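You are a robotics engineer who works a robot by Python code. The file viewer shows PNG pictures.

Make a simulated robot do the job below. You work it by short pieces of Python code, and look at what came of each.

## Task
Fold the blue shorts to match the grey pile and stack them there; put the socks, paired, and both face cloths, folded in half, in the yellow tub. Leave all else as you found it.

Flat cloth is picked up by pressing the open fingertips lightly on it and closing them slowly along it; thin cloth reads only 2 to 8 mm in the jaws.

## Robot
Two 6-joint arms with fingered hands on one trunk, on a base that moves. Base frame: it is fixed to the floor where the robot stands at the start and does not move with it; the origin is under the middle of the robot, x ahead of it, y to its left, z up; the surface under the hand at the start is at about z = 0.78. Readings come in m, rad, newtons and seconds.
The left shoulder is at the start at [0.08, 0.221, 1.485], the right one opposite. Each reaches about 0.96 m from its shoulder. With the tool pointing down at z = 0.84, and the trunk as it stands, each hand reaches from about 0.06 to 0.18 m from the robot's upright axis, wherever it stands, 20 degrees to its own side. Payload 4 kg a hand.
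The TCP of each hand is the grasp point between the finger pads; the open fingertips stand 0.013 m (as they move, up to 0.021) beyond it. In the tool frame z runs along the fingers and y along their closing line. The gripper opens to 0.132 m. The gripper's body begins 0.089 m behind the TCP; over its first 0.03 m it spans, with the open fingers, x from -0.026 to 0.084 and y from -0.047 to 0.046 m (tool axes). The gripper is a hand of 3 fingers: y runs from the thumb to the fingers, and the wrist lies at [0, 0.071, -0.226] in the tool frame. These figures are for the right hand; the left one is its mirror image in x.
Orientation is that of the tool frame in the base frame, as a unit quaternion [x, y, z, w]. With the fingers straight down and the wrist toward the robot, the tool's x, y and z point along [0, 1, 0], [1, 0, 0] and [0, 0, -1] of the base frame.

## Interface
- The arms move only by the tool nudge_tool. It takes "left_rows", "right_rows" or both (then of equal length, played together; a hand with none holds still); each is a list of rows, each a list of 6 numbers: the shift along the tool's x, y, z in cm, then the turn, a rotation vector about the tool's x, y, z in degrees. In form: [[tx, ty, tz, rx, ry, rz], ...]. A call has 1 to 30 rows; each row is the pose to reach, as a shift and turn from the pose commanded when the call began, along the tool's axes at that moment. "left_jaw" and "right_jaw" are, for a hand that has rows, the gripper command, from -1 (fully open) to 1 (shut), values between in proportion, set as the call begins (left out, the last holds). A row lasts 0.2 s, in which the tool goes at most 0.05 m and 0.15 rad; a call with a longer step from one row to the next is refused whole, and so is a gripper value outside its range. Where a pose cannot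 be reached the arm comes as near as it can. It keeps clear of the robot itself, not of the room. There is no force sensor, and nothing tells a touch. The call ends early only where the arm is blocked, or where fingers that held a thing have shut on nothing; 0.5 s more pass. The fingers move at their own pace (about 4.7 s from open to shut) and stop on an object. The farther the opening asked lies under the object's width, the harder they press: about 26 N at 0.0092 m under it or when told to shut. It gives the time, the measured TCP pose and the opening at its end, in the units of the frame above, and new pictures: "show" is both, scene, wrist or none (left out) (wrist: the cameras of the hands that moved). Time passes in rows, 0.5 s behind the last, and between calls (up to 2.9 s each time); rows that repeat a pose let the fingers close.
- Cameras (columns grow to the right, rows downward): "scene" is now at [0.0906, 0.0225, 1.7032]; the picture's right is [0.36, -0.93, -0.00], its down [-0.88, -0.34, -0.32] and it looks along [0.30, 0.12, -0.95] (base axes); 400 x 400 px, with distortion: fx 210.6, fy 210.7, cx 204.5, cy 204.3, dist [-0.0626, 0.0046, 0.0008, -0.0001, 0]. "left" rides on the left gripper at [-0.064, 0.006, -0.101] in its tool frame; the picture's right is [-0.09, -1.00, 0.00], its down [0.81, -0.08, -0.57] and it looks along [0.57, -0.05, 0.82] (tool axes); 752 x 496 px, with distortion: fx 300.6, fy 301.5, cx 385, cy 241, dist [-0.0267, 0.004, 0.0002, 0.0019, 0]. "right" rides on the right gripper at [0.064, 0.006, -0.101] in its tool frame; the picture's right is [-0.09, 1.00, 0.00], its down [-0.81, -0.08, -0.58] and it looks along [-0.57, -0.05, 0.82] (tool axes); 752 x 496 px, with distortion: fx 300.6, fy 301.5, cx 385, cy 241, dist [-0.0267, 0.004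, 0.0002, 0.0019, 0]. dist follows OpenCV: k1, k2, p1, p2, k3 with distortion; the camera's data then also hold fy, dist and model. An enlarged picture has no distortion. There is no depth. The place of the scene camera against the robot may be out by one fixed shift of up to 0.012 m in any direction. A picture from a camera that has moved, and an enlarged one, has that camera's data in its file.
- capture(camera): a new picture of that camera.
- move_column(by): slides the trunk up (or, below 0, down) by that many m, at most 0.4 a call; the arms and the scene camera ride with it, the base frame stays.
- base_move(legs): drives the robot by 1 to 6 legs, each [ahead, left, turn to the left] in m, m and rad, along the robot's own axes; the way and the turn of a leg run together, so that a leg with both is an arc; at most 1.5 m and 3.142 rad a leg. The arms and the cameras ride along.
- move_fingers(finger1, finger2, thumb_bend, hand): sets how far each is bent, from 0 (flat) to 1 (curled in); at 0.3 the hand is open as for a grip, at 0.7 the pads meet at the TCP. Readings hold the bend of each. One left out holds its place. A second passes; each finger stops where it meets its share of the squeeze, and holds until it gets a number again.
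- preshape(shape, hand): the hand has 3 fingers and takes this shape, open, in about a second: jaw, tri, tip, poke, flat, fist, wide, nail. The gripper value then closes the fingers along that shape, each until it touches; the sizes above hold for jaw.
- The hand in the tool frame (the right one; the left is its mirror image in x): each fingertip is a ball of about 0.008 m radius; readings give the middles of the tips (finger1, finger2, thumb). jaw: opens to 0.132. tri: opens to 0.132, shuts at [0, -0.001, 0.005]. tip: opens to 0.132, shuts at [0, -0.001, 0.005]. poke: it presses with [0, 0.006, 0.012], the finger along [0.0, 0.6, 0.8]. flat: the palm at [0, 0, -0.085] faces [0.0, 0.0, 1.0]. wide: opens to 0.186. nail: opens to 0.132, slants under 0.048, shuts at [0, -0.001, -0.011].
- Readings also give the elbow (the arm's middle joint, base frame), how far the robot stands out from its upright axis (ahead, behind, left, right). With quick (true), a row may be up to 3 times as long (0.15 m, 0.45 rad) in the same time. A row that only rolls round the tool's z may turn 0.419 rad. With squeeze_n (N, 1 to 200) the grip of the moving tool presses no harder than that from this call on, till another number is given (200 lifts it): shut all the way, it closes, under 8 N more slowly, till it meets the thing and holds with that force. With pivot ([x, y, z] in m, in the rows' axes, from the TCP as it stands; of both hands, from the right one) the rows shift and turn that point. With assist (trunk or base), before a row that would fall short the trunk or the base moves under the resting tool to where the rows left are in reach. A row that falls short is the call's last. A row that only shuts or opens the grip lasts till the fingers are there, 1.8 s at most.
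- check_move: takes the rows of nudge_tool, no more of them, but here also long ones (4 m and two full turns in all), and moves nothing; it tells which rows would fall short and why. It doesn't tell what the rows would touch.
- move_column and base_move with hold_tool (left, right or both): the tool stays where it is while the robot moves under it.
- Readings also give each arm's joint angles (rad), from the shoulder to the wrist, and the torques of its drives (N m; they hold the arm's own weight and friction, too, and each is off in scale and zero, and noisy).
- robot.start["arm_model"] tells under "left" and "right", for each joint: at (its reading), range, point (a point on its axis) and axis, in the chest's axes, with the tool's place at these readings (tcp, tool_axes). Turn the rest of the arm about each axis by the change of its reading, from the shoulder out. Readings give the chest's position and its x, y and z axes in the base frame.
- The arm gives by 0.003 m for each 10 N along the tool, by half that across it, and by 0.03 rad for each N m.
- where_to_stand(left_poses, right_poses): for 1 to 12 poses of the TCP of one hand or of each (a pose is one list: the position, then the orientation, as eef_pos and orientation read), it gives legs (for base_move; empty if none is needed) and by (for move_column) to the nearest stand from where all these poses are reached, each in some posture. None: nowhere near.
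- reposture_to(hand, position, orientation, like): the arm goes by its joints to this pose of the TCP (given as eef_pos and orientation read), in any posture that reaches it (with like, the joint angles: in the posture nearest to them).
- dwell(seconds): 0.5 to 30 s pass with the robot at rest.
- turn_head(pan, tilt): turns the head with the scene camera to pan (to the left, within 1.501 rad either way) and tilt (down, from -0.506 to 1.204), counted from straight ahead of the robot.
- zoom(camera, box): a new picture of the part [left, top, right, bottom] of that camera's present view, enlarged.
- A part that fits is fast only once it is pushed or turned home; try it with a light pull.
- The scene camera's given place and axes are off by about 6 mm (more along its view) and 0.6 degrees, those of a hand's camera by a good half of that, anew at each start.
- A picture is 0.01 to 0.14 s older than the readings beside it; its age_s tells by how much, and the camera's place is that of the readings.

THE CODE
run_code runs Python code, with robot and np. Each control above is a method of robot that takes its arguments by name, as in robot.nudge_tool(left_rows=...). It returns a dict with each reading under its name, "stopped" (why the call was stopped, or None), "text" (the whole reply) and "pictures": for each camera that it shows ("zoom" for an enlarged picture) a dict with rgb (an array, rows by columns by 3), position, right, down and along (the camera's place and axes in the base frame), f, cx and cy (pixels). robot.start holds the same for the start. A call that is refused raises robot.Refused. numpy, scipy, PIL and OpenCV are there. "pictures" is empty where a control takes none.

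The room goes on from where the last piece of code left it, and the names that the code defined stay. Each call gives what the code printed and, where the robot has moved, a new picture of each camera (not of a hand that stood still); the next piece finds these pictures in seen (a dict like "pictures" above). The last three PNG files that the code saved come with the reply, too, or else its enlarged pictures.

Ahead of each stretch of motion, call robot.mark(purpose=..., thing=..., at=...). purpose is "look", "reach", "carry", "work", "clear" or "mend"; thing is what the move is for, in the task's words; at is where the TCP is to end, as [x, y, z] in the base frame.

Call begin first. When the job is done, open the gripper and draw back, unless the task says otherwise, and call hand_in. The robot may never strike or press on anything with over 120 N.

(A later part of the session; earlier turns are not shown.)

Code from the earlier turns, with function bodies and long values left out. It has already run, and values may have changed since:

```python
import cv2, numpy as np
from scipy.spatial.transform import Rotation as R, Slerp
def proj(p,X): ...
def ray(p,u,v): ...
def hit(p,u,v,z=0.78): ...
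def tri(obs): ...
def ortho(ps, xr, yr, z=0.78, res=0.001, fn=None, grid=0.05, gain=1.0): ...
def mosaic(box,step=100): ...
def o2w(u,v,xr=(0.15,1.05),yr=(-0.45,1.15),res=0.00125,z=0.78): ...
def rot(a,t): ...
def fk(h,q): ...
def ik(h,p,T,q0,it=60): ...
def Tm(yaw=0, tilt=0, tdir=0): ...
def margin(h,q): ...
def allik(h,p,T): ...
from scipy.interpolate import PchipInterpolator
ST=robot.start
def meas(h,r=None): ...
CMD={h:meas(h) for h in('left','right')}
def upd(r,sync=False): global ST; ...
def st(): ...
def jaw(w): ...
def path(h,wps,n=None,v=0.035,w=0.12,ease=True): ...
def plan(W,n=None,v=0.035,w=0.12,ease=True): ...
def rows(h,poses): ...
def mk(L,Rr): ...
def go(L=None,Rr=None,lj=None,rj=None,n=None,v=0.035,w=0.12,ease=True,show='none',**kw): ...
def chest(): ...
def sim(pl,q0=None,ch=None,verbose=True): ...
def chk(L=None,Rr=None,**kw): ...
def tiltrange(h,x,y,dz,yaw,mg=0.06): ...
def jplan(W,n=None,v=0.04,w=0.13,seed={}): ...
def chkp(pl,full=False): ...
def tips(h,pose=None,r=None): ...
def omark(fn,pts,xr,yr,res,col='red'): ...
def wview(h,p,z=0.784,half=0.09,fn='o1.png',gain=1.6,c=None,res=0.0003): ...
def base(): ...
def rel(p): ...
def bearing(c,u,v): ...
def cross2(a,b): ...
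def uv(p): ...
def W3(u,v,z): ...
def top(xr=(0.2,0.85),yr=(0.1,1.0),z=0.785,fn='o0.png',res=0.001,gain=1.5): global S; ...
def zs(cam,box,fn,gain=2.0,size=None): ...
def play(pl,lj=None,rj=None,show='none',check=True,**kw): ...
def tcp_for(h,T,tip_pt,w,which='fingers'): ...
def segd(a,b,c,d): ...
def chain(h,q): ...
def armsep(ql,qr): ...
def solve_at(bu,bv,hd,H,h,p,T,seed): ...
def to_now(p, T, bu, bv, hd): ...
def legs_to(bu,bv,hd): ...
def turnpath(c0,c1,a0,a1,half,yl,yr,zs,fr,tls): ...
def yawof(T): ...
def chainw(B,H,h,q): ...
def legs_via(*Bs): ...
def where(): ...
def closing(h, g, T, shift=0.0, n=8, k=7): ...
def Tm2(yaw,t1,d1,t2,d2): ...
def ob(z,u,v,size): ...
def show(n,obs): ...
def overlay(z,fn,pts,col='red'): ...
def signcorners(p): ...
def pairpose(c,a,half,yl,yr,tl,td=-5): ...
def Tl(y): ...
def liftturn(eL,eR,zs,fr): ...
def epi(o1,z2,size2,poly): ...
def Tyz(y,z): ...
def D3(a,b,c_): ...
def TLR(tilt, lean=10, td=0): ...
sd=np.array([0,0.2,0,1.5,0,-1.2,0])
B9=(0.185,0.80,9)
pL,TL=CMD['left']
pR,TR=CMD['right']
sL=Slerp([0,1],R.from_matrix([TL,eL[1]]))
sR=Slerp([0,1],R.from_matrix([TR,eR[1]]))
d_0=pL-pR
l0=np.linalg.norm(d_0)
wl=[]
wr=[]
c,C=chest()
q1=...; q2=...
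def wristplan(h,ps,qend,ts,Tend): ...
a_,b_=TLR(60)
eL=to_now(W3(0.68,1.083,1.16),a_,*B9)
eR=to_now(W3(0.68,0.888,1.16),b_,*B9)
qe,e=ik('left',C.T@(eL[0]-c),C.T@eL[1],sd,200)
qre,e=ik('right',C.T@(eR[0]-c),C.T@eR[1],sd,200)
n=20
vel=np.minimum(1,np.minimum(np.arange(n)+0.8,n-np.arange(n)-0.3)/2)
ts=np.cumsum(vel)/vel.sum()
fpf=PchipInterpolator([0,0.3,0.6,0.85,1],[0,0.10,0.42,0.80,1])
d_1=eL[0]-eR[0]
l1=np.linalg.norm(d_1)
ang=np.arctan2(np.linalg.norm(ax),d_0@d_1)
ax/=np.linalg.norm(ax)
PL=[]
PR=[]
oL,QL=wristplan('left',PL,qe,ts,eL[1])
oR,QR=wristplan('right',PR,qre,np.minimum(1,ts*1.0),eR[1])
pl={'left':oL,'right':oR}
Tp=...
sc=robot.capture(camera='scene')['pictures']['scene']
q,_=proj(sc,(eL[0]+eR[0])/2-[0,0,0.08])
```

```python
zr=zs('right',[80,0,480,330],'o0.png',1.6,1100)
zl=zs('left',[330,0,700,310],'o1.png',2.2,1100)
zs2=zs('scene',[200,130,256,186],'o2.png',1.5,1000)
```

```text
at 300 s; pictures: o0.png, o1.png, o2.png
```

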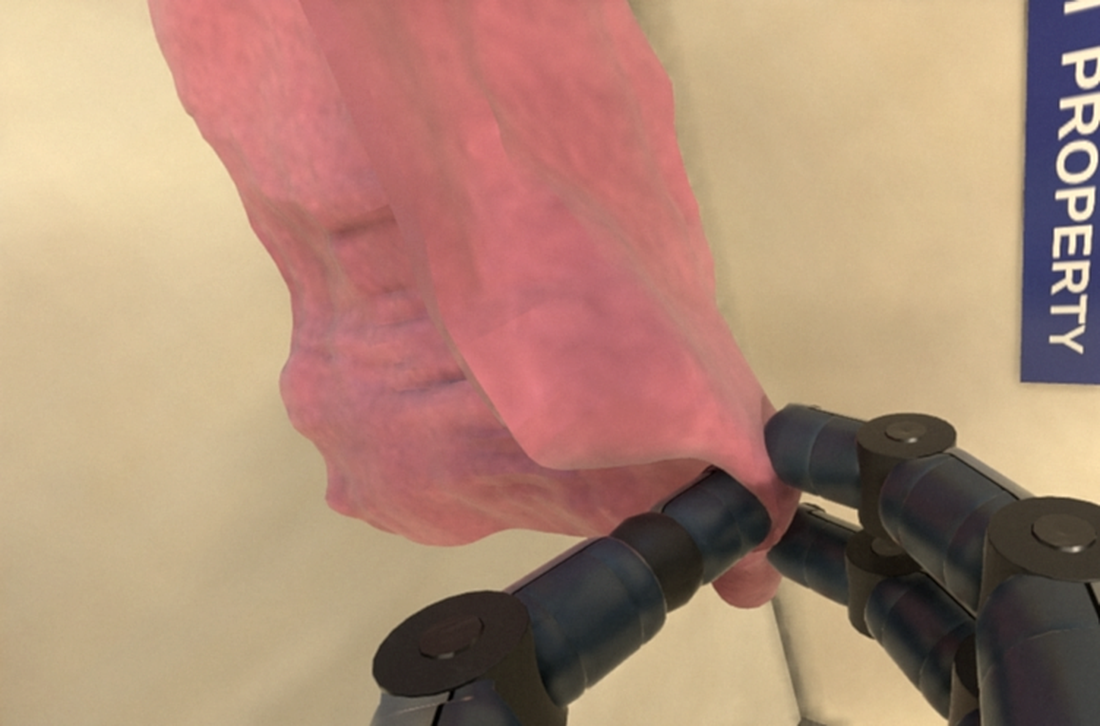

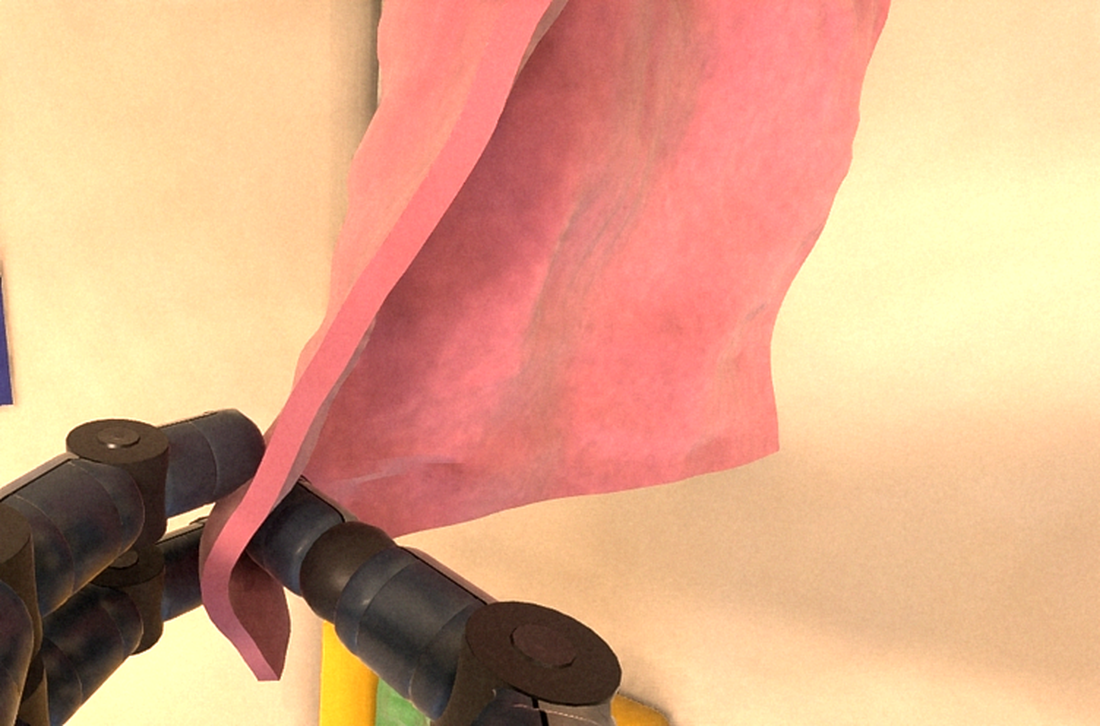

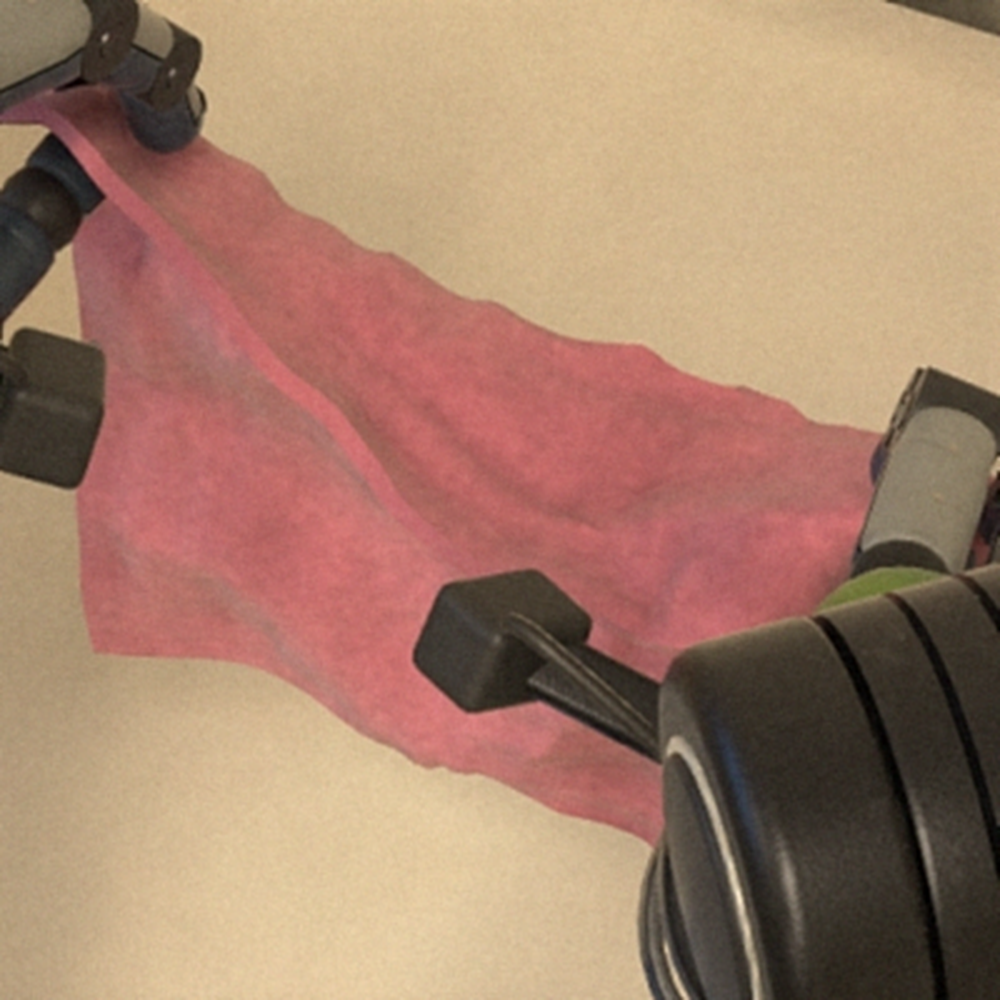

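```python
pL,TL=meas('left');pR,TR=meas('right')
BL=show('bottom left',[ob(zl,779,450,1100),ob(zs2,93,653,1000)]);print('dist to L',np.linalg.norm(BL-pL))
edge=[(60,130),(180,250),(250,345),(330,410),(390,500),(470,565),(560,620),(660,680),(760,720)]
for p_ in [(300,0),(340,100),(390,200),(440,320),(500,420),(545,465)]: X=epi(ob(zr,*p_,1100),zs2,1000,edge);print('   in R tool',(TR.T@(X-pR)).round(3))
for p_ in [(560,0),(480,130),(390,260)]: X=epi(ob(zl,*p_,1100),zs2,1000,edge);print('   in L tool',(TL.T@(X-pL)).round(3))
bot=[(93,653),(240,662),(330,710),(420,765),(490,775),(560,810),(660,840),(760,880)]
print('bottom')
for p_ in [(150,0),(185,110),(250,220),(292,300),(282,385)]: epi(ob(zr,*p_,1100),zs2,1000,bot)
for p_ in [(772,340),(810,250),(850,160),(885,10)]: epi(ob(zl,*p_,1100),zs2,1000,bot)
for z_ in (0.93,0.95,0.97): print(uv(hit(*ob(zr,330,500,1100),z_)).round(3))
```

```text
bottom left xyz [0.598 0.576 0.879] uv [0.549 0.623] res mm [2. 2.]
dist to L 0.28184275136207126
uv [0.334 0.459] z 1.338 res 0.7 [660. 680.]
   in R tool [ 0.049  0.076 -0.219]
uv [0.255 0.455] z 1.475 res 1.1 [660. 680.]
   in R tool [ 0.055  0.155 -0.355]
uv [0.507 0.485] z 1.043 res 0.0 [600. 644.]
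   in R tool [ 0.051 -0.095  0.079]
uv [0.447 0.472] z 1.144 res 0.0 [632. 664.]
   in R tool [ 0.046 -0.037 -0.024]
uv [0.424 0.472] z 1.185 res 0.0 [622. 658.]
   in R tool [ 0.05  -0.012 -0.065]
uv [0.417 0.474] z 1.199 res 0.0 [610. 650.]
   in R tool [ 0.053 -0.004 -0.077]
uv [0.48  0.546] z 1.141 res 0.0 [336. 419.]
   in L tool [-0.075 -0.028 -0.   ]
uv [0.481 0.56 ] z 1.151 res 0.1 [276. 366.]
   in L tool [-0.062 -0.02  -0.009]
uv [0.485 0.574] z 1.160 res 0.1 [220. 305.]
   in L tool [-0.049 -0.012 -0.014]
bottom
uv [0.531 0.55 ] z 0.923 res 0.1 [334. 713.]
uv [0.516 0.519] z 0.941 res 0.1 [432. 767.]
uv [0.516 0.487] z 0.943 res 0.0 [550. 805.]
uv [0.508 0.462] z 0.959 res 0.1 [640. 834.]
uv [0.459 0.455] z 1.053 res 0.1 [662. 841.]
uv [0.578 0.577] z 0.841 res 0.0 [283. 685.]
uv [0.579 0.538] z 0.821 res 0.0 [406. 757.]
uv [0.547 0.516] z 0.885 res 0.1 [462. 771.]
uv [0.551 0.467] z 0.876 res 0.0 [630. 831.]
[0.493 0.388]
[0.487 0.394]
[0.48  0.401]
at 300 s; pictures: none, as the robot has not moved
```

```python
def dirv(h,el): 
    h=np.radians(h);el=np.radians(el);return D3(np.cos(h)*np.cos(el),np.sin(h)*np.cos(el),np.sin(el))
ql=np.array(ST['left_joint angles']);qr=np.array(ST['right_joint angles']);c,C=chest()
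for vL in (0.42,0.5,0.56):
  for zh in (30,50):
    TL1=Tyz(dirv(zh-45,45),dirv(zh,-32));pL1=W3(0.60,vL,1.26)
    q1,e1=ik('left',C.T@(pL1-c),C.T@TL1,ql,200)
    for rh in (-35,-10,15):
        TR1=Tyz(dirv(rh-90,15),dirv(rh,-10));out=[]
        for back in (0,0.09):
            pR1=pL1+D3(-0.02,-0.06,-0.2)-back*TR1[:,2]
            q2,e2=ik('right',C.T@(pR1-c),C.T@TR1,qr,200);out.append('e%.3f m%.2f sep %.2f'%(e2,margin('right',q2),armsep(q1,q2)))
        print(vL,zh,'L e%.3f m%.2f'%(e1,margin('left',q1)),'R',rh,out,q2.round(2))
```

```text
0.42 30 L e0.088 m0.00 R -35 ['e0.000 m0.12 sep 0.19', 'e0.000 m0.09 sep 0.15'] [-0.89 -0.03  0.    1.49 -1.26 -0.79  2.91]
0.42 30 L e0.088 m0.00 R -10 ['e0.000 m1.02 sep 0.24', 'e0.000 m0.81 sep 0.21'] [-0.62 -0.32  0.    1.75 -0.43 -0.18  1.93]
0.42 30 L e0.088 m0.00 R 15 ['e0.000 m1.04 sep 0.24', 'e0.000 m0.79 sep 0.26'] [-0.06 -0.34  0.    1.77  1.3  -0.9  -0.03]
0.42 50 L e0.115 m0.00 R -35 ['e0.000 m0.12 sep 0.20', 'e0.000 m0.09 sep 0.18'] [-0.89 -0.03  0.    1.49 -1.26 -0.79  2.91]
0.42 50 L e0.115 m0.00 R -10 ['e0.000 m1.02 sep 0.23', 'e0.000 m0.81 sep 0.23'] [-0.62 -0.32  0.    1.75 -0.43 -0.18  1.93]
0.42 50 L e0.115 m0.00 R 15 ['e0.000 m1.04 sep 0.23', 'e0.000 m0.79 sep 0.26'] [-0.06 -0.34  0.    1.77  1.3  -0.9  -0.03]
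0.5 30 L e0.088 m0.00 R -35 ['e0.002 m0.00 sep 0.16', 'e0.000 m0.00 sep 0.12'] [-1.01  0.15  0.    1.27 -1.3  -0.89  3.  ]
0.5 30 L e0.088 m0.00 R -10 ['e0.000 m0.97 sep 0.21', 'e0.000 m0.48 sep 0.18'] [-0.83 -0.18  0.    1.64 -0.97 -0.34  2.52]
0.5 30 L e0.088 m0.00 R 15 ['e0.000 m1.09 sep 0.24', 'e0.000 m0.83 sep 0.25'] [-0.37 -0.3   0.    1.74  1.23 -0.61  0.12]
0.5 50 L e0.130 m0.00 R -35 ['e0.002 m0.00 sep 0.16', 'e0.000 m0.00 sep 0.14'] [-1.01  0.15  0.    1.27 -1.3  -0.89  3.  ]
0.5 50 L e0.130 m0.00 R -10 ['e0.000 m0.97 sep 0.21', 'e0.000 m0.48 sep 0.18'] [-0.83 -0.18  0.    1.64 -0.97 -0.34  2.52]
0.5 50 L e0.130 m0.00 R 15 ['e0.000 m1.09 sep 0.25', 'e0.000 m0.83 sep 0.25'] [-0.37 -0.3   0.    1.74  1.23 -0.61  0.12]
0.56 30 L e0.080 m0.00 R -35 ['e0.038 m0.00 sep 0.14', 'e0.030 m0.00 sep 0.10'] [-1.07  0.31  0.    1.05 -1.35 -0.94  3.  ]
0.56 30 L e0.080 m0.00 R -10 ['e0.000 m0.47 sep 0.20', 'e0.000 m0.34 sep 0.15'] [-0.95 -0.06  0.    1.52 -1.09 -0.44  2.67]
0.56 30 L e0.080 m0.00 R 15 ['e0.000 m1.16 sep 0.24', 'e0.000 m0.88 sep 0.23'] [-0.57 -0.23  0.    1.68  1.11 -0.43  0.3 ]
0.56 50 L e0.128 m0.00 R -35 ['e0.038 m0.00 sep 0.13', 'e0.030 m0.00 sep 0.11'] [-1.07  0.31  0.    1.05 -1.35 -0.94  3.  ]
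0.56 50 L e0.128 m0.00 R -10 ['e0.000 m0.47 sep 0.19', 'e0.000 m0.34 sep 0.15'] [-0.95 -0.06  0.    1.52 -1.09 -0.44  2.67]
0.56 50 L e0.128 m0.00 R 15 ['e0.000 m1.16 sep 0.24', 'e0.000 m0.88 sep 0.23'] [-0.57 -0.23  0.    1.68  1.11 -0.43  0.3 ]
at 300 s; pictures: none, as the robot has not moved
```

```python
for vL in (0.5,0.56):
 for zz in (1.22,):
  for zh,el,yel in ((20,-15,55),(35,-15,55),(50,-15,55),(35,-25,55),(35,-5,60)):
    z_=dirv(zh,el);up=np.array([0,0,1.]);up-=z_*(up@z_);up/=np.linalg.norm(up);rt=np.cross(z_,up)
    TL1=Tyz(up*np.cos(np.radians(30))+rt*np.sin(np.radians(30)),z_);pL1=W3(0.62,vL,zz)
    q1,e1=ik('left',C.T@(pL1-c),C.T@TL1,ql,200)
    y_=TL1[:,1];dg=(TL1[:,2]-TL1[:,0])/2**.5
    TR1=Tyz(dirv(-90,15),dirv(0,-10));pR1=pL1+D3(-0.02,-0.06,-0.2)-0.09*TR1[:,2]
    q2,e2=ik('right',C.T@(pR1-c),C.T@TR1,qr,200)
    print(vL,zh,el,'L e%.3f m%.2f'%(e1,margin('left',q1)),q1.round(2),'y head %.0f el %.0f'%(np.degrees(np.arctan2(*uv(y_)[::-1])),np.degrees(np.arcsin(y_[2]))),'diag head %.0f el %.0f'%(np.degrees(np.arctan2(*uv(dg)[::-1])),np.degrees(np.arcsin(dg[2]))),'sep %.2f'%armsep(q1,q2))
```

```text
0.5 20 -15 L e0.000 m0.22 [-0.57  0.24  0.    1.76 -0.75 -1.78  0.37] y head -46 el 57 diag head -26 el -32 sep 0.22
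0.5 35 -15 L e0.000 m0.07 [-0.6   0.37  0.    1.57 -0.8  -1.93  0.62] y head -31 el 57 diag head -11 el -32 sep 0.22
0.5 50 -15 L e0.018 m0.00 [-0.61  0.52  0.    1.34 -0.78 -2.01  0.88] y head -16 el 57 diag head 4 el -32 sep 0.22
0.5 35 -25 L e0.018 m0.00 [-0.56  0.42  0.    1.6  -0.67 -2.01  0.54] y head -19 el 52 diag head -16 el -38 sep 0.23
0.5 35 -5 L e0.000 m0.19 [-0.63  0.33  0.    1.51 -0.93 -1.82  0.72] y head -46 el 60 diag head -7 el -24 sep 0.20
0.56 20 -15 L e0.000 m0.28 [-0.45  0.17  0.    1.86 -0.72 -1.73  0.27] y head -46 el 57 diag head -26 el -32 sep 0.21
0.56 35 -15 L e0.000 m0.11 [-0.5   0.29  0.    1.69 -0.79 -1.89  0.52] y head -31 el 57 diag head -11 el -32 sep 0.20
0.56 50 -15 L e0.008 m0.00 [-0.51  0.43  0.    1.48 -0.8  -2.01  0.76] y head -16 el 57 diag head 4 el -32 sep 0.20
0.56 35 -25 L e0.008 m0.00 [-0.45  0.35  0.    1.71 -0.67 -2.01  0.43] y head -19 el 52 diag head -16 el -38 sep 0.21
0.56 35 -5 L e0.000 m0.24 [-0.53  0.25  0.    1.64 -0.92 -1.76  0.63] y head -46 el 60 diag head -7 el -24 sep 0.18
at 300 s; pictures: none, as the robot has not moved
```

```python
z_=dirv(35,-15);up=np.array([0,0,1.]);up-=z_*(up@z_);up/=np.linalg.norm(up);rt=np.cross(z_,up)
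TL1=Tyz(up*np.cos(np.radians(22))+rt*np.sin(np.radians(22)),z_);pL1=W3(0.61,0.57,1.20)
TR1=Tyz(dirv(-85,20),dirv(5,-15));pR1=pL1+D3(-0.015,-0.075,-0.175)
pL,TL=CMD['left'];pR,TR=CMD['right']
d_0=pR-pL;d_1=pR1-pL1;l0=np.linalg.norm(d_0);l1=np.linalg.norm(d_1);ax=np.cross(d_0,d_1);ang=np.arctan2(np.linalg.norm(ax),d_0@d_1);ax/=np.linalg.norm(ax)
n=14;vel=np.minimum(1,np.minimum(np.arange(n)+0.8,n-np.arange(n)-0.3)/2);ts=np.cumsum(vel)/vel.sum()
fpf=PchipInterpolator([0,0.3,0.6,1],[0,0.42,0.75,1])
PL=[pL+(pL1-pL)*t for t in ts];PR=[p+rot(ax,ang*float(fpf(t)))@d_0/l0*(l0+(l1-l0)*t) for p,t in zip(PL,ts)]
qe,e=ik('left',C.T@(pL1-c),C.T@TL1,ql,200);qre,e2=ik('right',C.T@(pR1-c),C.T@TR1,np.array([-0.5,-0.2,0,1.6,0.8,-0.4,0.6]),200);print(qe.round(2),e,qre.round(2),e2)
oL,QL=wristplan('left',PL,qe,ts,TL1);oR,QR=wristplan('right',PR,qre,ts,TR1)
pl={'left':oL,'right':oR};chkp(pl)
Tp=TR
for i in range(n):
    (p_,T_),(pr_,Tr_)=oL[i],oR[i]
    print(i,uv(pr_).round(3),pr_[2].round(3),'rot %.2f'%R.from_matrix(Tr_@Tp.T).magnitude(),'sep %.2f cam %.3f'%(armsep(QL[i],QR[i]),np.linalg.norm(p_+T_@[-0.064,0.006,-0.101]-pr_-Tr_@[0.064,0.006,-0.101])));Tp=Tr_
```

```text
[-0.48  0.22  0.    1.73 -0.71 -1.81  0.65] 2.788140334230804e-06 [-0.57  0.07  0.    1.29  0.81 -0.32  0.6 ] 4.0422716430339594e-05
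left n 14 min margin 0.19 max err 0.0001 elbow z 1.21 max dq 0.08 q end [-0.48  0.22  0.    1.73 -0.71 -1.81  0.65]
right n 14 min margin 0.33 max err 0.0000 elbow z 1.21 max dq 0.11 q end [-0.57  0.07  0.    1.29  0.81 -0.32  0.6 ]
left zmin 1.161 zmax 1.200
right zmin 1.025 zmax 1.150

0 [0.486 0.424] 1.15 rot 0.03 sep 0.19 cam 0.103
1 [0.493 0.423] 1.129 rot 0.07 sep 0.19 cam 0.101
2 [0.502 0.426] 1.108 rot 0.08 sep 0.19 cam 0.100
3 [0.51  0.431] 1.089 rot 0.09 sep 0.19 cam 0.099
4 [0.52  0.438] 1.073 rot 0.09 sep 0.19 cam 0.100
5 [0.529 0.447] 1.058 rot 0.09 sep 0.19 cam 0.101
6 [0.538 0.456] 1.047 rot 0.10 sep 0.19 cam 0.103
7 [0.548 0.465] 1.038 rot 0.10 sep 0.19 cam 0.105
8 [0.557 0.472] 1.033 rot 0.10 sep 0.19 cam 0.106
9 [0.566 0.48 ] 1.029 rot 0.10 sep 0.19 cam 0.109
10 [0.576 0.486] 1.026 rot 0.10 sep 0.19 cam 0.111
11 [0.585 0.491] 1.025 rot 0.10 sep 0.19 cam 0.114
12 [0.592 0.494] 1.025 rot 0.09 sep 0.19 cam 0.116
13 [0.595 0.495] 1.025 rot 0.04 sep 0.19 cam 0.117
at 300 s; pictures: scene
```

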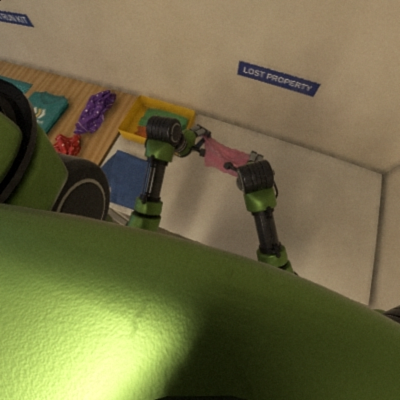

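```python
robot.mark(purpose='mend',thing='pink face cloth',at=[float(x) for x in pR1])
r=play(pl)
pb=pR1-0.11*TR1[:,2]+D3(0,-0.005,-0.04)
robot.mark(purpose='mend',thing='pink face cloth',at=[float(x) for x in pb])
pl2=plan({'right':[(pb,TR1)]},n=5)
pl2['right']=[(pR1,TR1)]*2+pl2['right']
r=play(pl2,rj=jaw(0.05));where()
```

```text
base [-0.019  0.419] -0.5 H 1.584 L [0.61 0.57] 1.2 R [0.489 0.481] 1.013
at 306 s; pictures: scene, right, left
```

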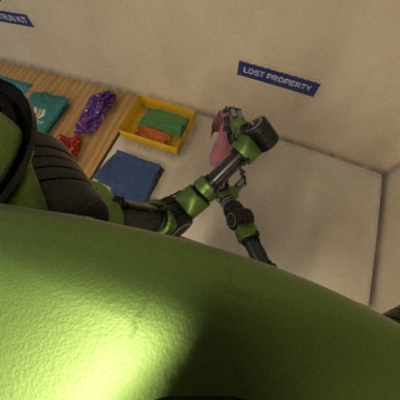

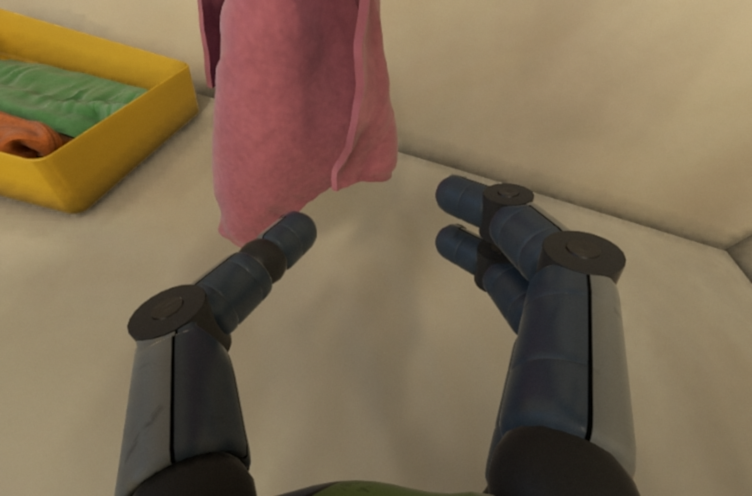

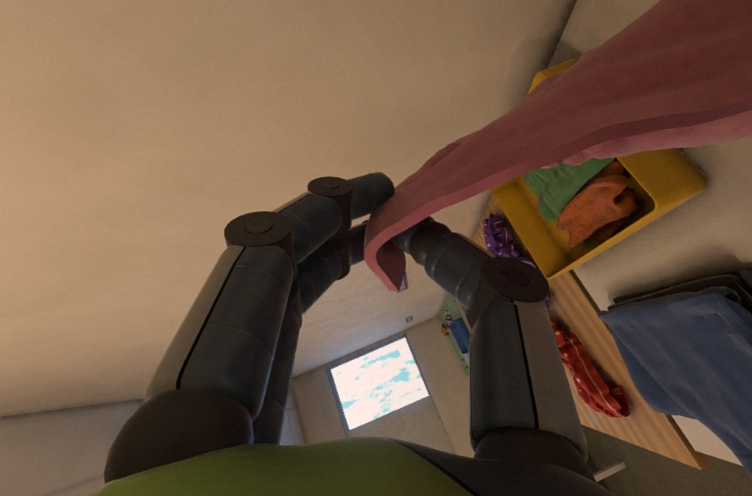

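```python
zr=zs('right',[180,0,480,270],'o0.png',1.8,1000)
sc=robot.capture(camera='scene')['pictures']['scene']
q,_=proj(sc,W3(0.58,0.53,0.98));print(q)
zsc=zs('scene',[int(q[0]-35),int(q[1]-45),int(q[0]+35),int(q[1]+25)],'o2.png',1.6,900)
pL,TL=meas('left');pR,TR=meas('right');pr=robot.capture(camera='right')['pictures']['right']
d=ray(pr,335,190)
for t in (0.16,0.18,0.2,0.22,0.24,0.26,0.28):
    X=pr['position']+d*t;print(t,uv(X).round(3),X[2].round(3),'toL %.3f'%np.linalg.norm(X-pL),(TR.T@(X-pR)).round(3),(proj(zsc,X)[0]*900/zsc['rgb'].shape[1]).round())
```

```text
[227.395 156.12 ]
0.16 [0.526 0.507] 0.995 toL 0.230 [-0.    -0.027  0.042] [466. 711.]
0.18 [0.541 0.51 ] 0.981 toL 0.236 [-0.008 -0.031  0.06 ] [469. 692.]
0.2 [0.555 0.512] 0.968 toL 0.244 [-0.016 -0.035  0.077] [472. 675.]
0.22 [0.57  0.515] 0.955 toL 0.254 [-0.025 -0.039  0.095] [475. 658.]
0.24 [0.585 0.517] 0.941 toL 0.264 [-0.033 -0.043  0.113] [478. 642.]
0.26 [0.6   0.519] 0.928 toL 0.276 [-0.041 -0.047  0.131] [480. 626.]
0.28 [0.614 0.522] 0.915 toL 0.289 [-0.049 -0.051  0.149] [483. 611.]
at 310 s; pictures: o0.png, o2.png
```

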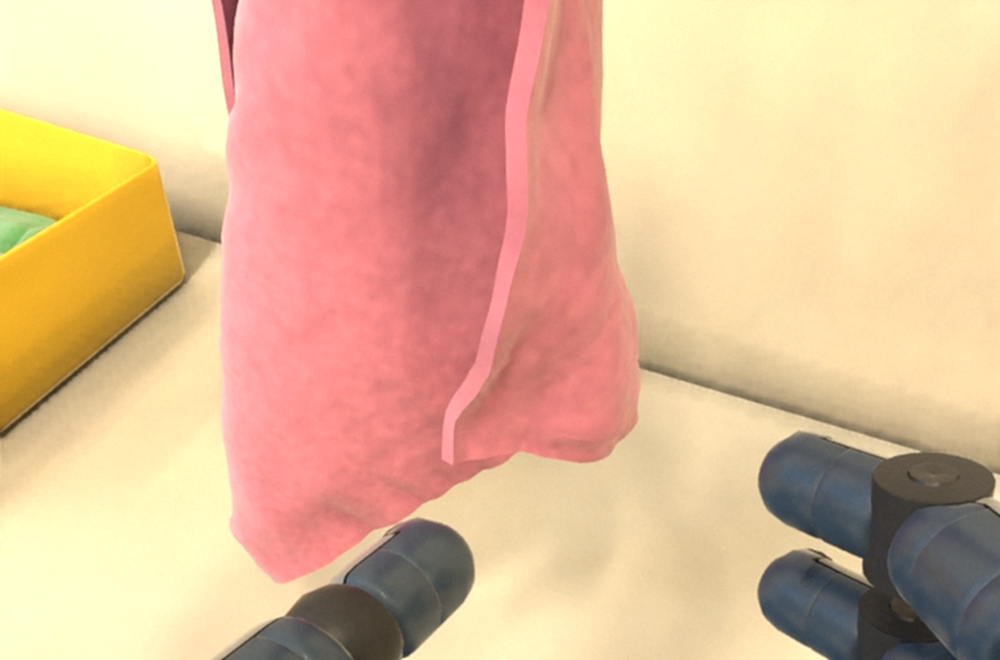

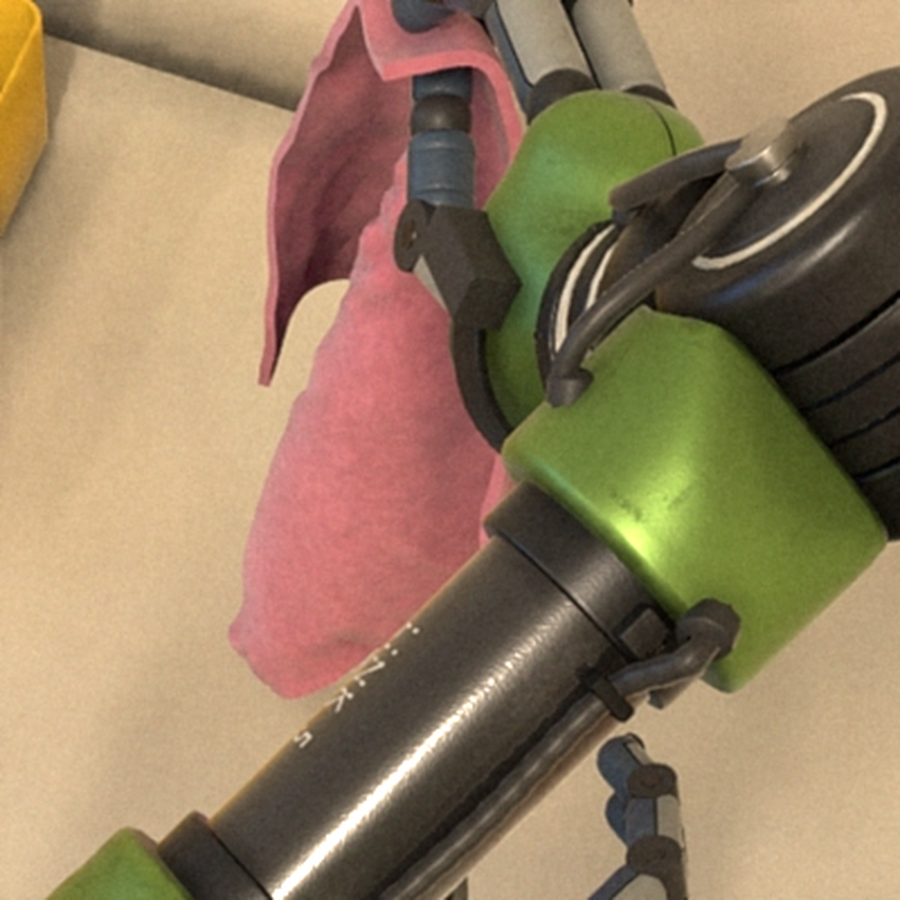

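```python
zr_a=zr;pr_a=pr
Cest=pr['position']+ray(pr,335,190)*0.235
Tg=Tyz(dirv(-100,5),dirv(-10,-12))
pre=Cest-Tg@np.array([-0.02,0,0.058])
pl=jplan({'right':[(pre,Tg)]},v=0.025);chkp(pl)
c,C=chest();q2=sim(pl,verbose=False)['right'];print(armsep(np.array(ST['left_joint angles']),q2))
robot.mark(purpose='reach',thing='pink face cloth',at=[float(x) for x in pre])
r=play(pl);where()
```

```text
right n 6 min margin 0.90 max err 0.0002 elbow z 1.21 max dq 0.16 q end [-0.89  0.16  0.    0.93  0.95  0.42  0.81]
right zmin 0.976 zmax 1.011

0.20097271538119593
base [-0.019  0.419] -0.5 H 1.584 L [0.61 0.57] 1.2 R [0.53  0.527] 0.976
at 315 s; pictures: scene, right
```

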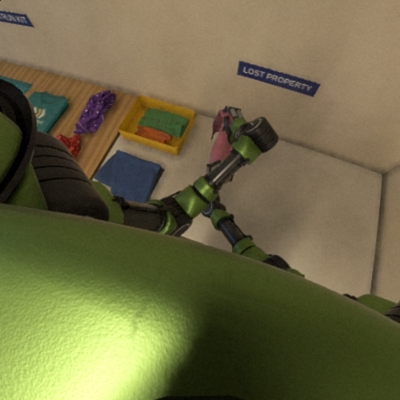

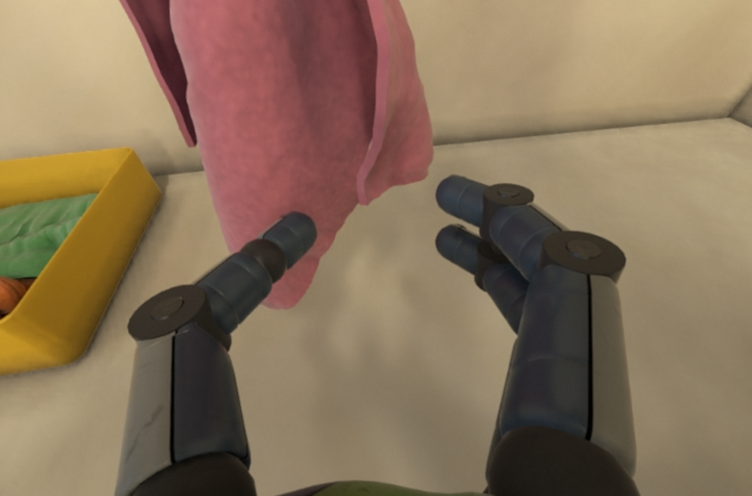

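```python
zr=zs('right',[200,10,500,280],'o0.png',1.6,1000)
pr=robot.capture(camera='right')['pictures']['right']
pR,TR=meas('right')
for nm,a,b in [('corner',(335,190),(364,205)),('far lower',(388,181),(425,178)),('bottom',(240,246),(290,310))]:
    X=show(nm,[(pr_a,*a),(pr,*b)]);print('   tool',(TR.T@(X-pR)).round(3),'toL %.3f'%np.linalg.norm(X-pL))
```

```text
corner xyz [0.68  0.472 0.896] uv [0.639 0.526] res mm [2.7 2.7]
   tool [-0.054 -0.023  0.12 ] toL 0.307
far lower xyz [0.675 0.423 0.921] uv [0.638 0.477] res mm [0.9 0.9]
   tool [-0.032  0.027  0.123] toL 0.294
bottom xyz [0.616 0.545 0.861] uv [0.569 0.593] res mm [3.9 3.9]
   tool [-0.1   -0.081  0.049] toL 0.342
at 317 s; pictures: o0.png
```

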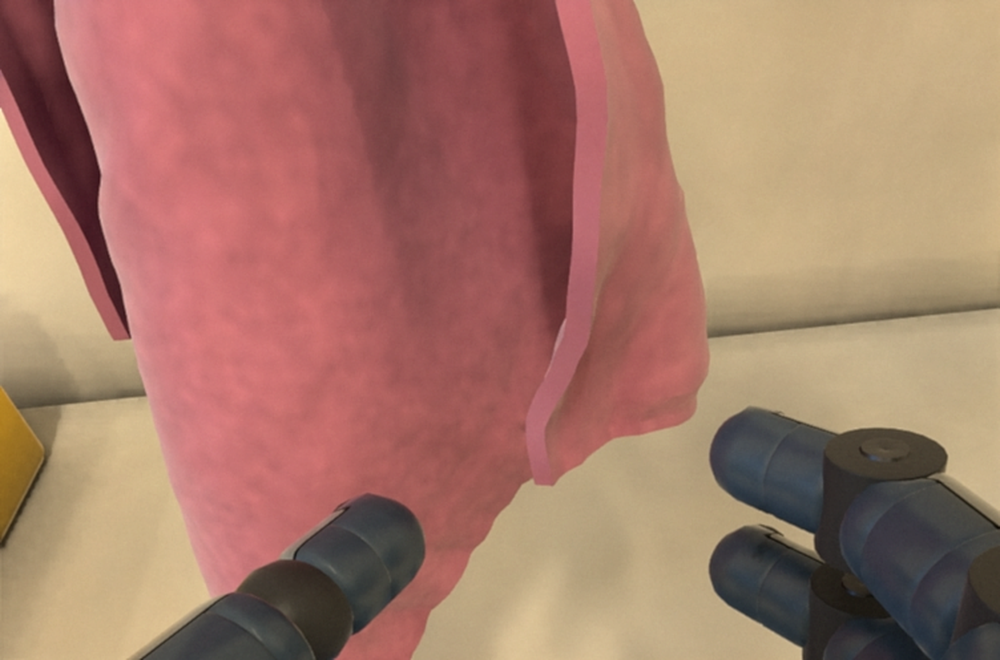

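```python
print(uv(pr_a['position']).round(3),pr_a['position'][2],uv(pr['position']).round(3),pr['position'][2],zr_a['f']/zr_a['rgb'].shape[1],zr['f']/zr['rgb'].shape[1])
for nm,a,b in [('corner',(447,461),(543,484)),('k1',(450,410),(536,425)),('k2',(483,365),(575,340)),('k3',(517,210),(590,110)),('other corner',(232,118),(121,339))]:
    o=[ob(zr_a,*a,1000),ob(zr,*b,1000)];X=show(nm,o);print('   tool',(TR.T@(X-pR)).round(3),'toL %.3f'%np.linalg.norm(X-pL),'angle %.1f'%np.degrees(np.arccos(ray(*o[0])@ray(*o[1]))))
zl=zs('left',[400,0,752,260],'o1.png',2.5,1100)
sc=robot.capture(camera='scene')['pictures']['scene']
zsc=zs('scene',[192,111,262,181],'o2.png',1.6,900)
```

```text
[0.408 0.488] 1.1012 [0.448 0.542] 1.061 0.7179521276595744 0.7204787234042552
corner xyz [0.598 0.484 0.965] uv [0.557 0.532] res mm [2. 2.]
   tool [-0.004 -0.01   0.025] toL 0.243 angle 16.2
k1 xyz [0.601 0.485 0.979] uv [0.559 0.532] res mm [0.9 0.9]
   tool [ 0.01  -0.01   0.025] toL 0.229 angle 17.0
k2 xyz [0.599 0.477 0.997] uv [0.558 0.525] res mm [1.1 1.1]
   tool [ 0.026 -0.001  0.021] toL 0.214 angle 19.6
k3 xyz [0.605 0.474 1.03 ] uv [0.564 0.521] res mm [0.5 0.5]
   tool [0.06  0.004 0.021] toL 0.181 angle 22.8
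other corner xyz [0.593 0.534 1.025] uv [0.547 0.581] res mm [13.8 13.8]
   tool [ 0.054 -0.052 -0.004] toL 0.187 angle 6.1
at 317 s; pictures: o1.png, o2.png
```

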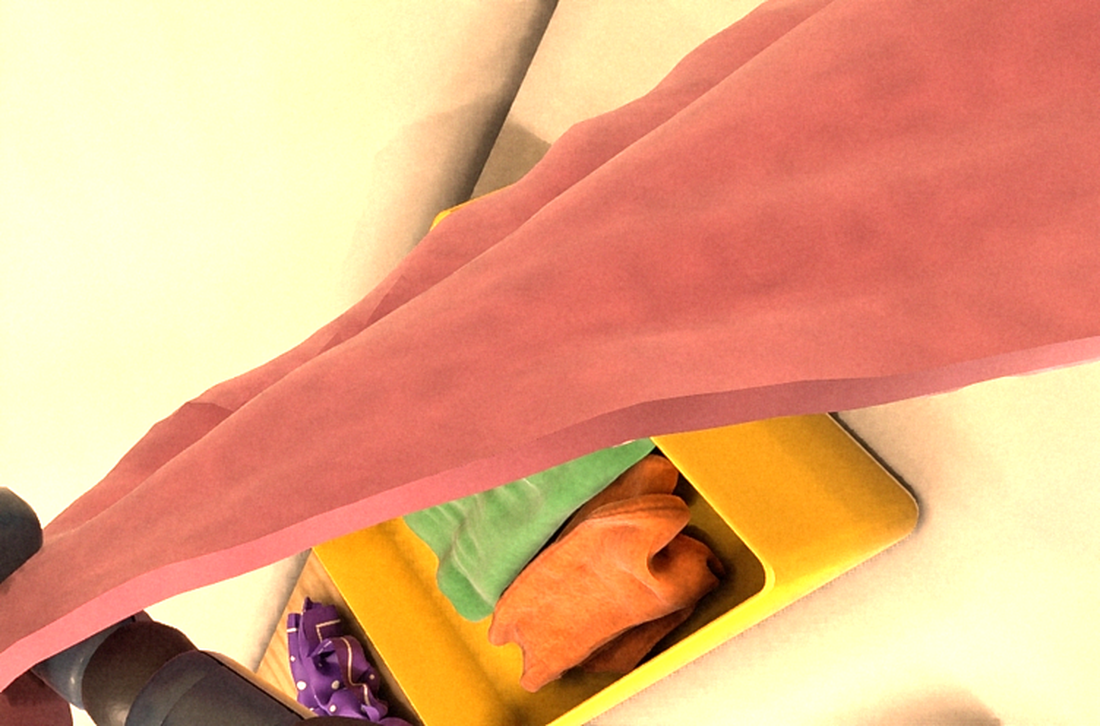

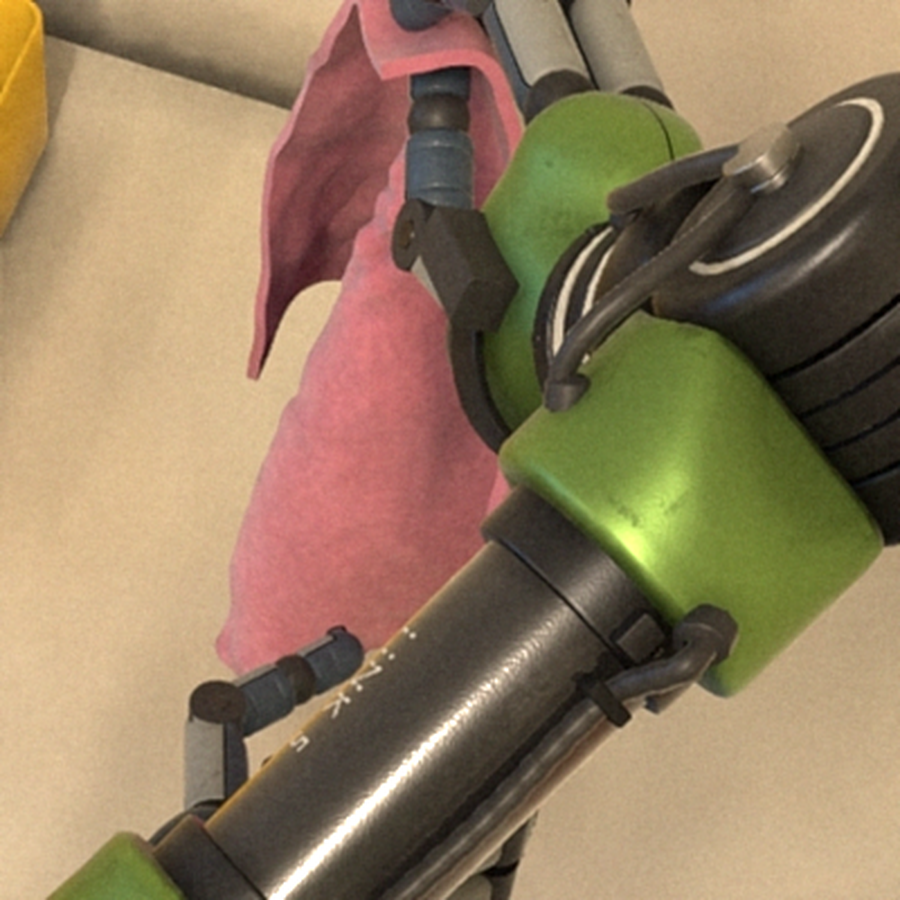

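```python
zr3=zs('right',[200,10,500,280],'o0.png',1.6,1000)
zl3=zs('left',[600,0,752,200],'o1.png',2.5,800)
zr4=zs('right',[300,0,460,100],'o2.png',1.6,800)
edgeR=[(543,484),(536,425),(575,340),(585,230),(590,110),(575,0),(560,-80),(540,-200)]
for p_ in [(1098,350),(950,382),(800,398)]:
    X=epi(ob(zl,*p_,1100),zr,1000,edgeR);print('   tool',(TR.T@(X-pR)).round(3))
print(proj(robot.capture(camera='left')['pictures']['left'],W3(0.564,0.521,1.03)))
```

```text
uv [0.583 0.534] z 1.067 res 11.9 [ 540. -200.]
   tool [ 0.101 -0.008  0.03 ]
uv [0.588 0.537] z 1.071 res 17.1 [ 540. -200.]
   tool [ 0.105 -0.012  0.033]
uv [0.595 0.54 ] z 1.075 res 22.8 [ 540. -200.]
   tool [ 0.112 -0.015  0.038]
(array([1168.365,   36.766]), np.float64(0.06656852764423914))
at 317 s; pictures: o0.png, o1.png, o2.png
```

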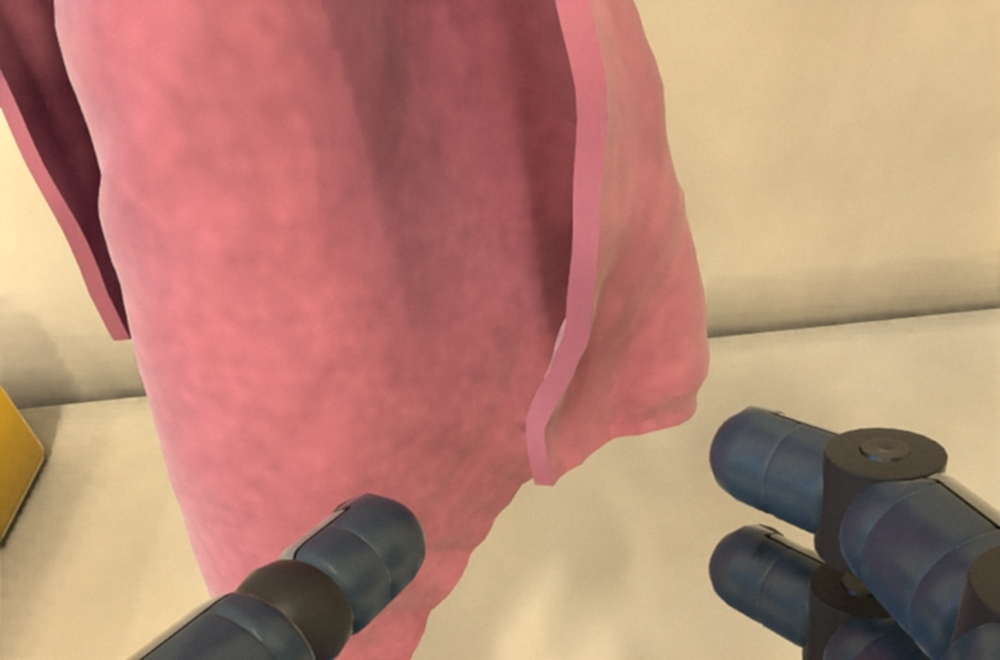

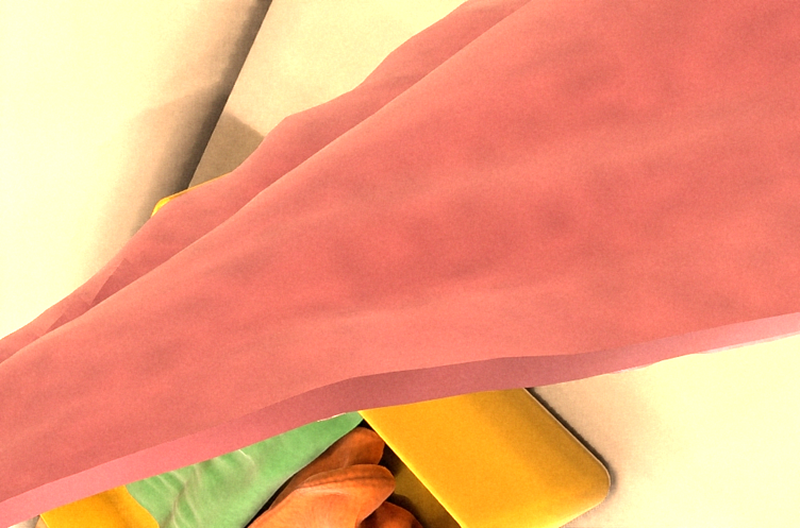

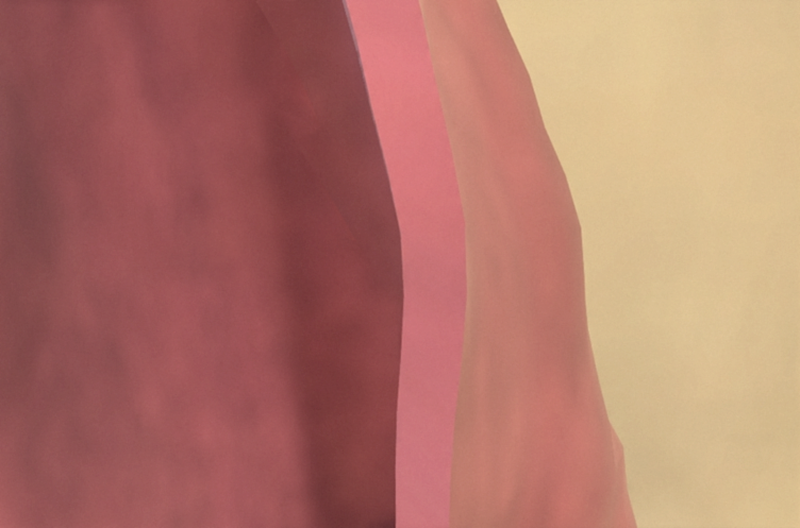

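```python
pR,TR=CMD['right'];g=pR+TR@np.array([0.016,-0.002,0.040])
robot.mark(purpose='reach',thing='pink face cloth',at=[float(x) for x in g])
go(Rr=[(g,TR)],n=3)
r=play({'right':[(g,TR)]*2},rj=1);where()
zr=zs('right',[260,100,500,310],'o0.png',1.6,1000)
```

```text
base [-0.019  0.419] -0.5 H 1.584 L [0.61 0.57] 1.2 R [0.572 0.523] 0.983
at 321 s; pictures: scene, right, o0.png
```

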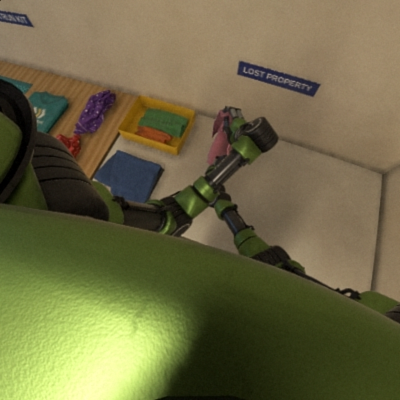

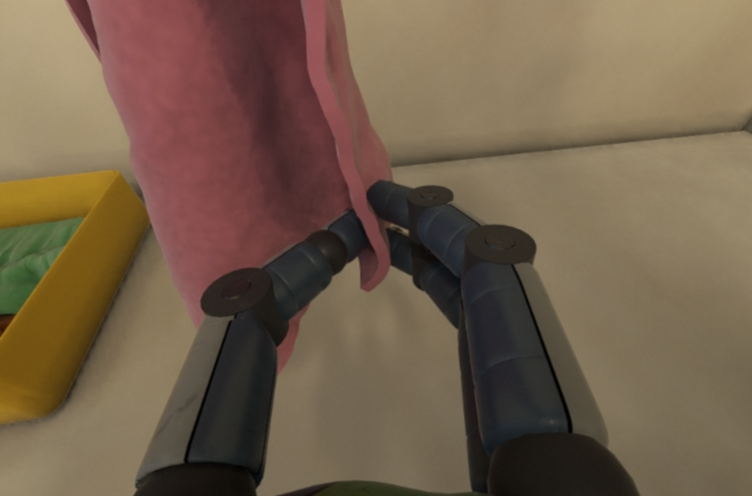

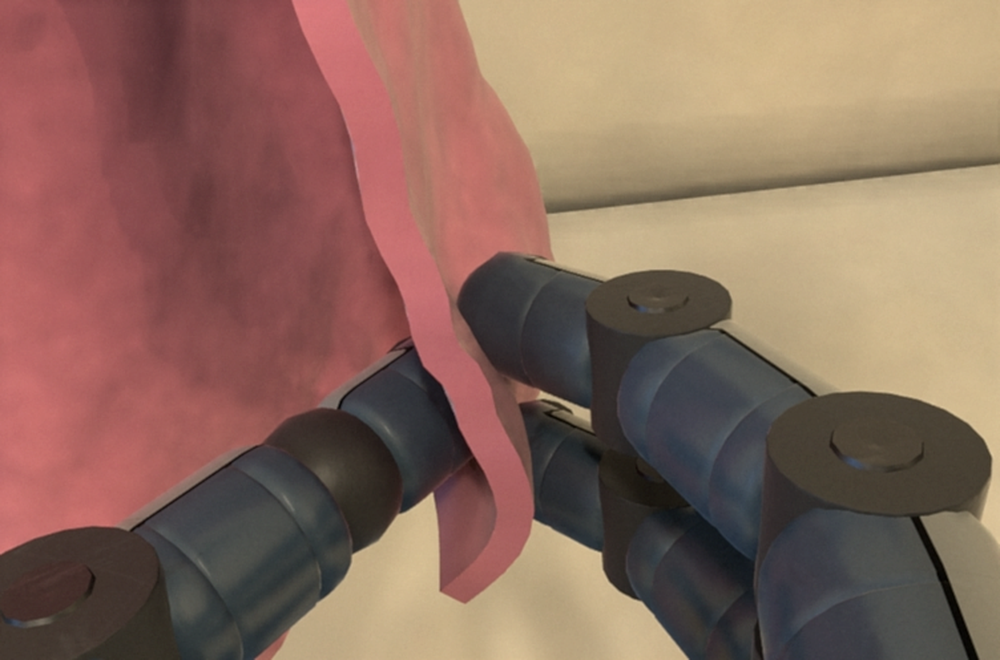

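```python
a_,b_=TLR(58,8)
eL=to_now(W3(0.68,0.985+0.114,1.175),a_,*B9);eR=to_now(W3(0.68,0.985-0.114,1.175),b_,*B9)
pL,TL=CMD['left'];pR,TR=CMD['right'];c,C=chest()
d_0=pR-pL;d_1=eR[0]-eL[0];l0=np.linalg.norm(d_0);l1=np.linalg.norm(d_1);ax=np.cross(d_0,d_1);ang=np.arctan2(np.linalg.norm(ax),d_0@d_1);ax/=np.linalg.norm(ax)
n=16;vel=np.minimum(1,np.minimum(np.arange(n)+0.8,n-np.arange(n)-0.3)/2);ts=np.cumsum(vel)/vel.sum()
fpf=PchipInterpolator([0,0.3,0.6,1],[0,0.2,0.54,1])
PL=[pL+(eL[0]-pL)*t for t in ts];PR=[p+rot(ax,ang*float(fpf(t)))@d_0/l0*(l0+(l1-l0)*t-0.01*np.sin(np.pi*t)) for p,t in zip(PL,ts)]
qe,e=ik('left',C.T@(eL[0]-c),C.T@eL[1],sd,200);qre,e2=ik('right',C.T@(eR[0]-c),C.T@eR[1],sd,200);print(qe.round(2),e,qre.round(2),e2)
oL,QL=wristplan('left',PL,qe,ts,eL[1]);oR,QR=wristplan('right',PR,qre,ts,eR[1])
pl={'left':oL,'right':oR};chkp(pl)
Tp=TR;mr=0;ms=9
for i in range(n):
    (p_,T_),(pr_,Tr_)=oL[i],oR[i];a=R.from_matrix(Tr_@Tp.T).magnitude();Tp=Tr_;mr=max(mr,a);ms=min(ms,armsep(QL[i],QR[i]))
print(mr,ms)
if mr<0.148 and ms>0.15:
    robot.mark(purpose='work',thing='pink face cloth',at=[float(x) for x in eR[0]])
    r=play(pl);where()
    sc=robot.capture(camera='scene')['pictures']['scene']
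    q,_=proj(sc,(eL[0]+eR[0])/2-[0,0,0.08])
    zsc=zs('scene',[int(q[0]-55),int(q[1]-55),int(q[0]+55),int(q[1]+55)],'o2.png',1.5,1000)
```

```text
[ 0.15 -0.09  0.    2.21  0.2  -1.85 -0.34] 5.17276551669936e-07 [-0.65 -0.04  0.    2.16 -0.15 -1.82  0.65] 4.459747967761442e-05
left n 16 min margin 0.16 max err 0.0001 elbow z 1.21 max dq 0.07 q end [ 0.15 -0.09  0.    2.21  0.2  -1.85 -0.34]
right n 16 min margin 0.19 max err 0.0002 elbow z 1.21 max dq 0.15 q end [-0.65 -0.04  0.    2.16 -0.15 -1.82  0.65]
left zmin 1.175 zmax 1.199
right zmin 0.984 zmax 1.175

0.11310212487377216 0.2012481902676593
base [-0.019  0.419] -0.5 H 1.584 L [0.518 0.633] 1.175 R [0.481 0.408] 1.175
at 328 s; pictures: scene, right, left, o2.png
```

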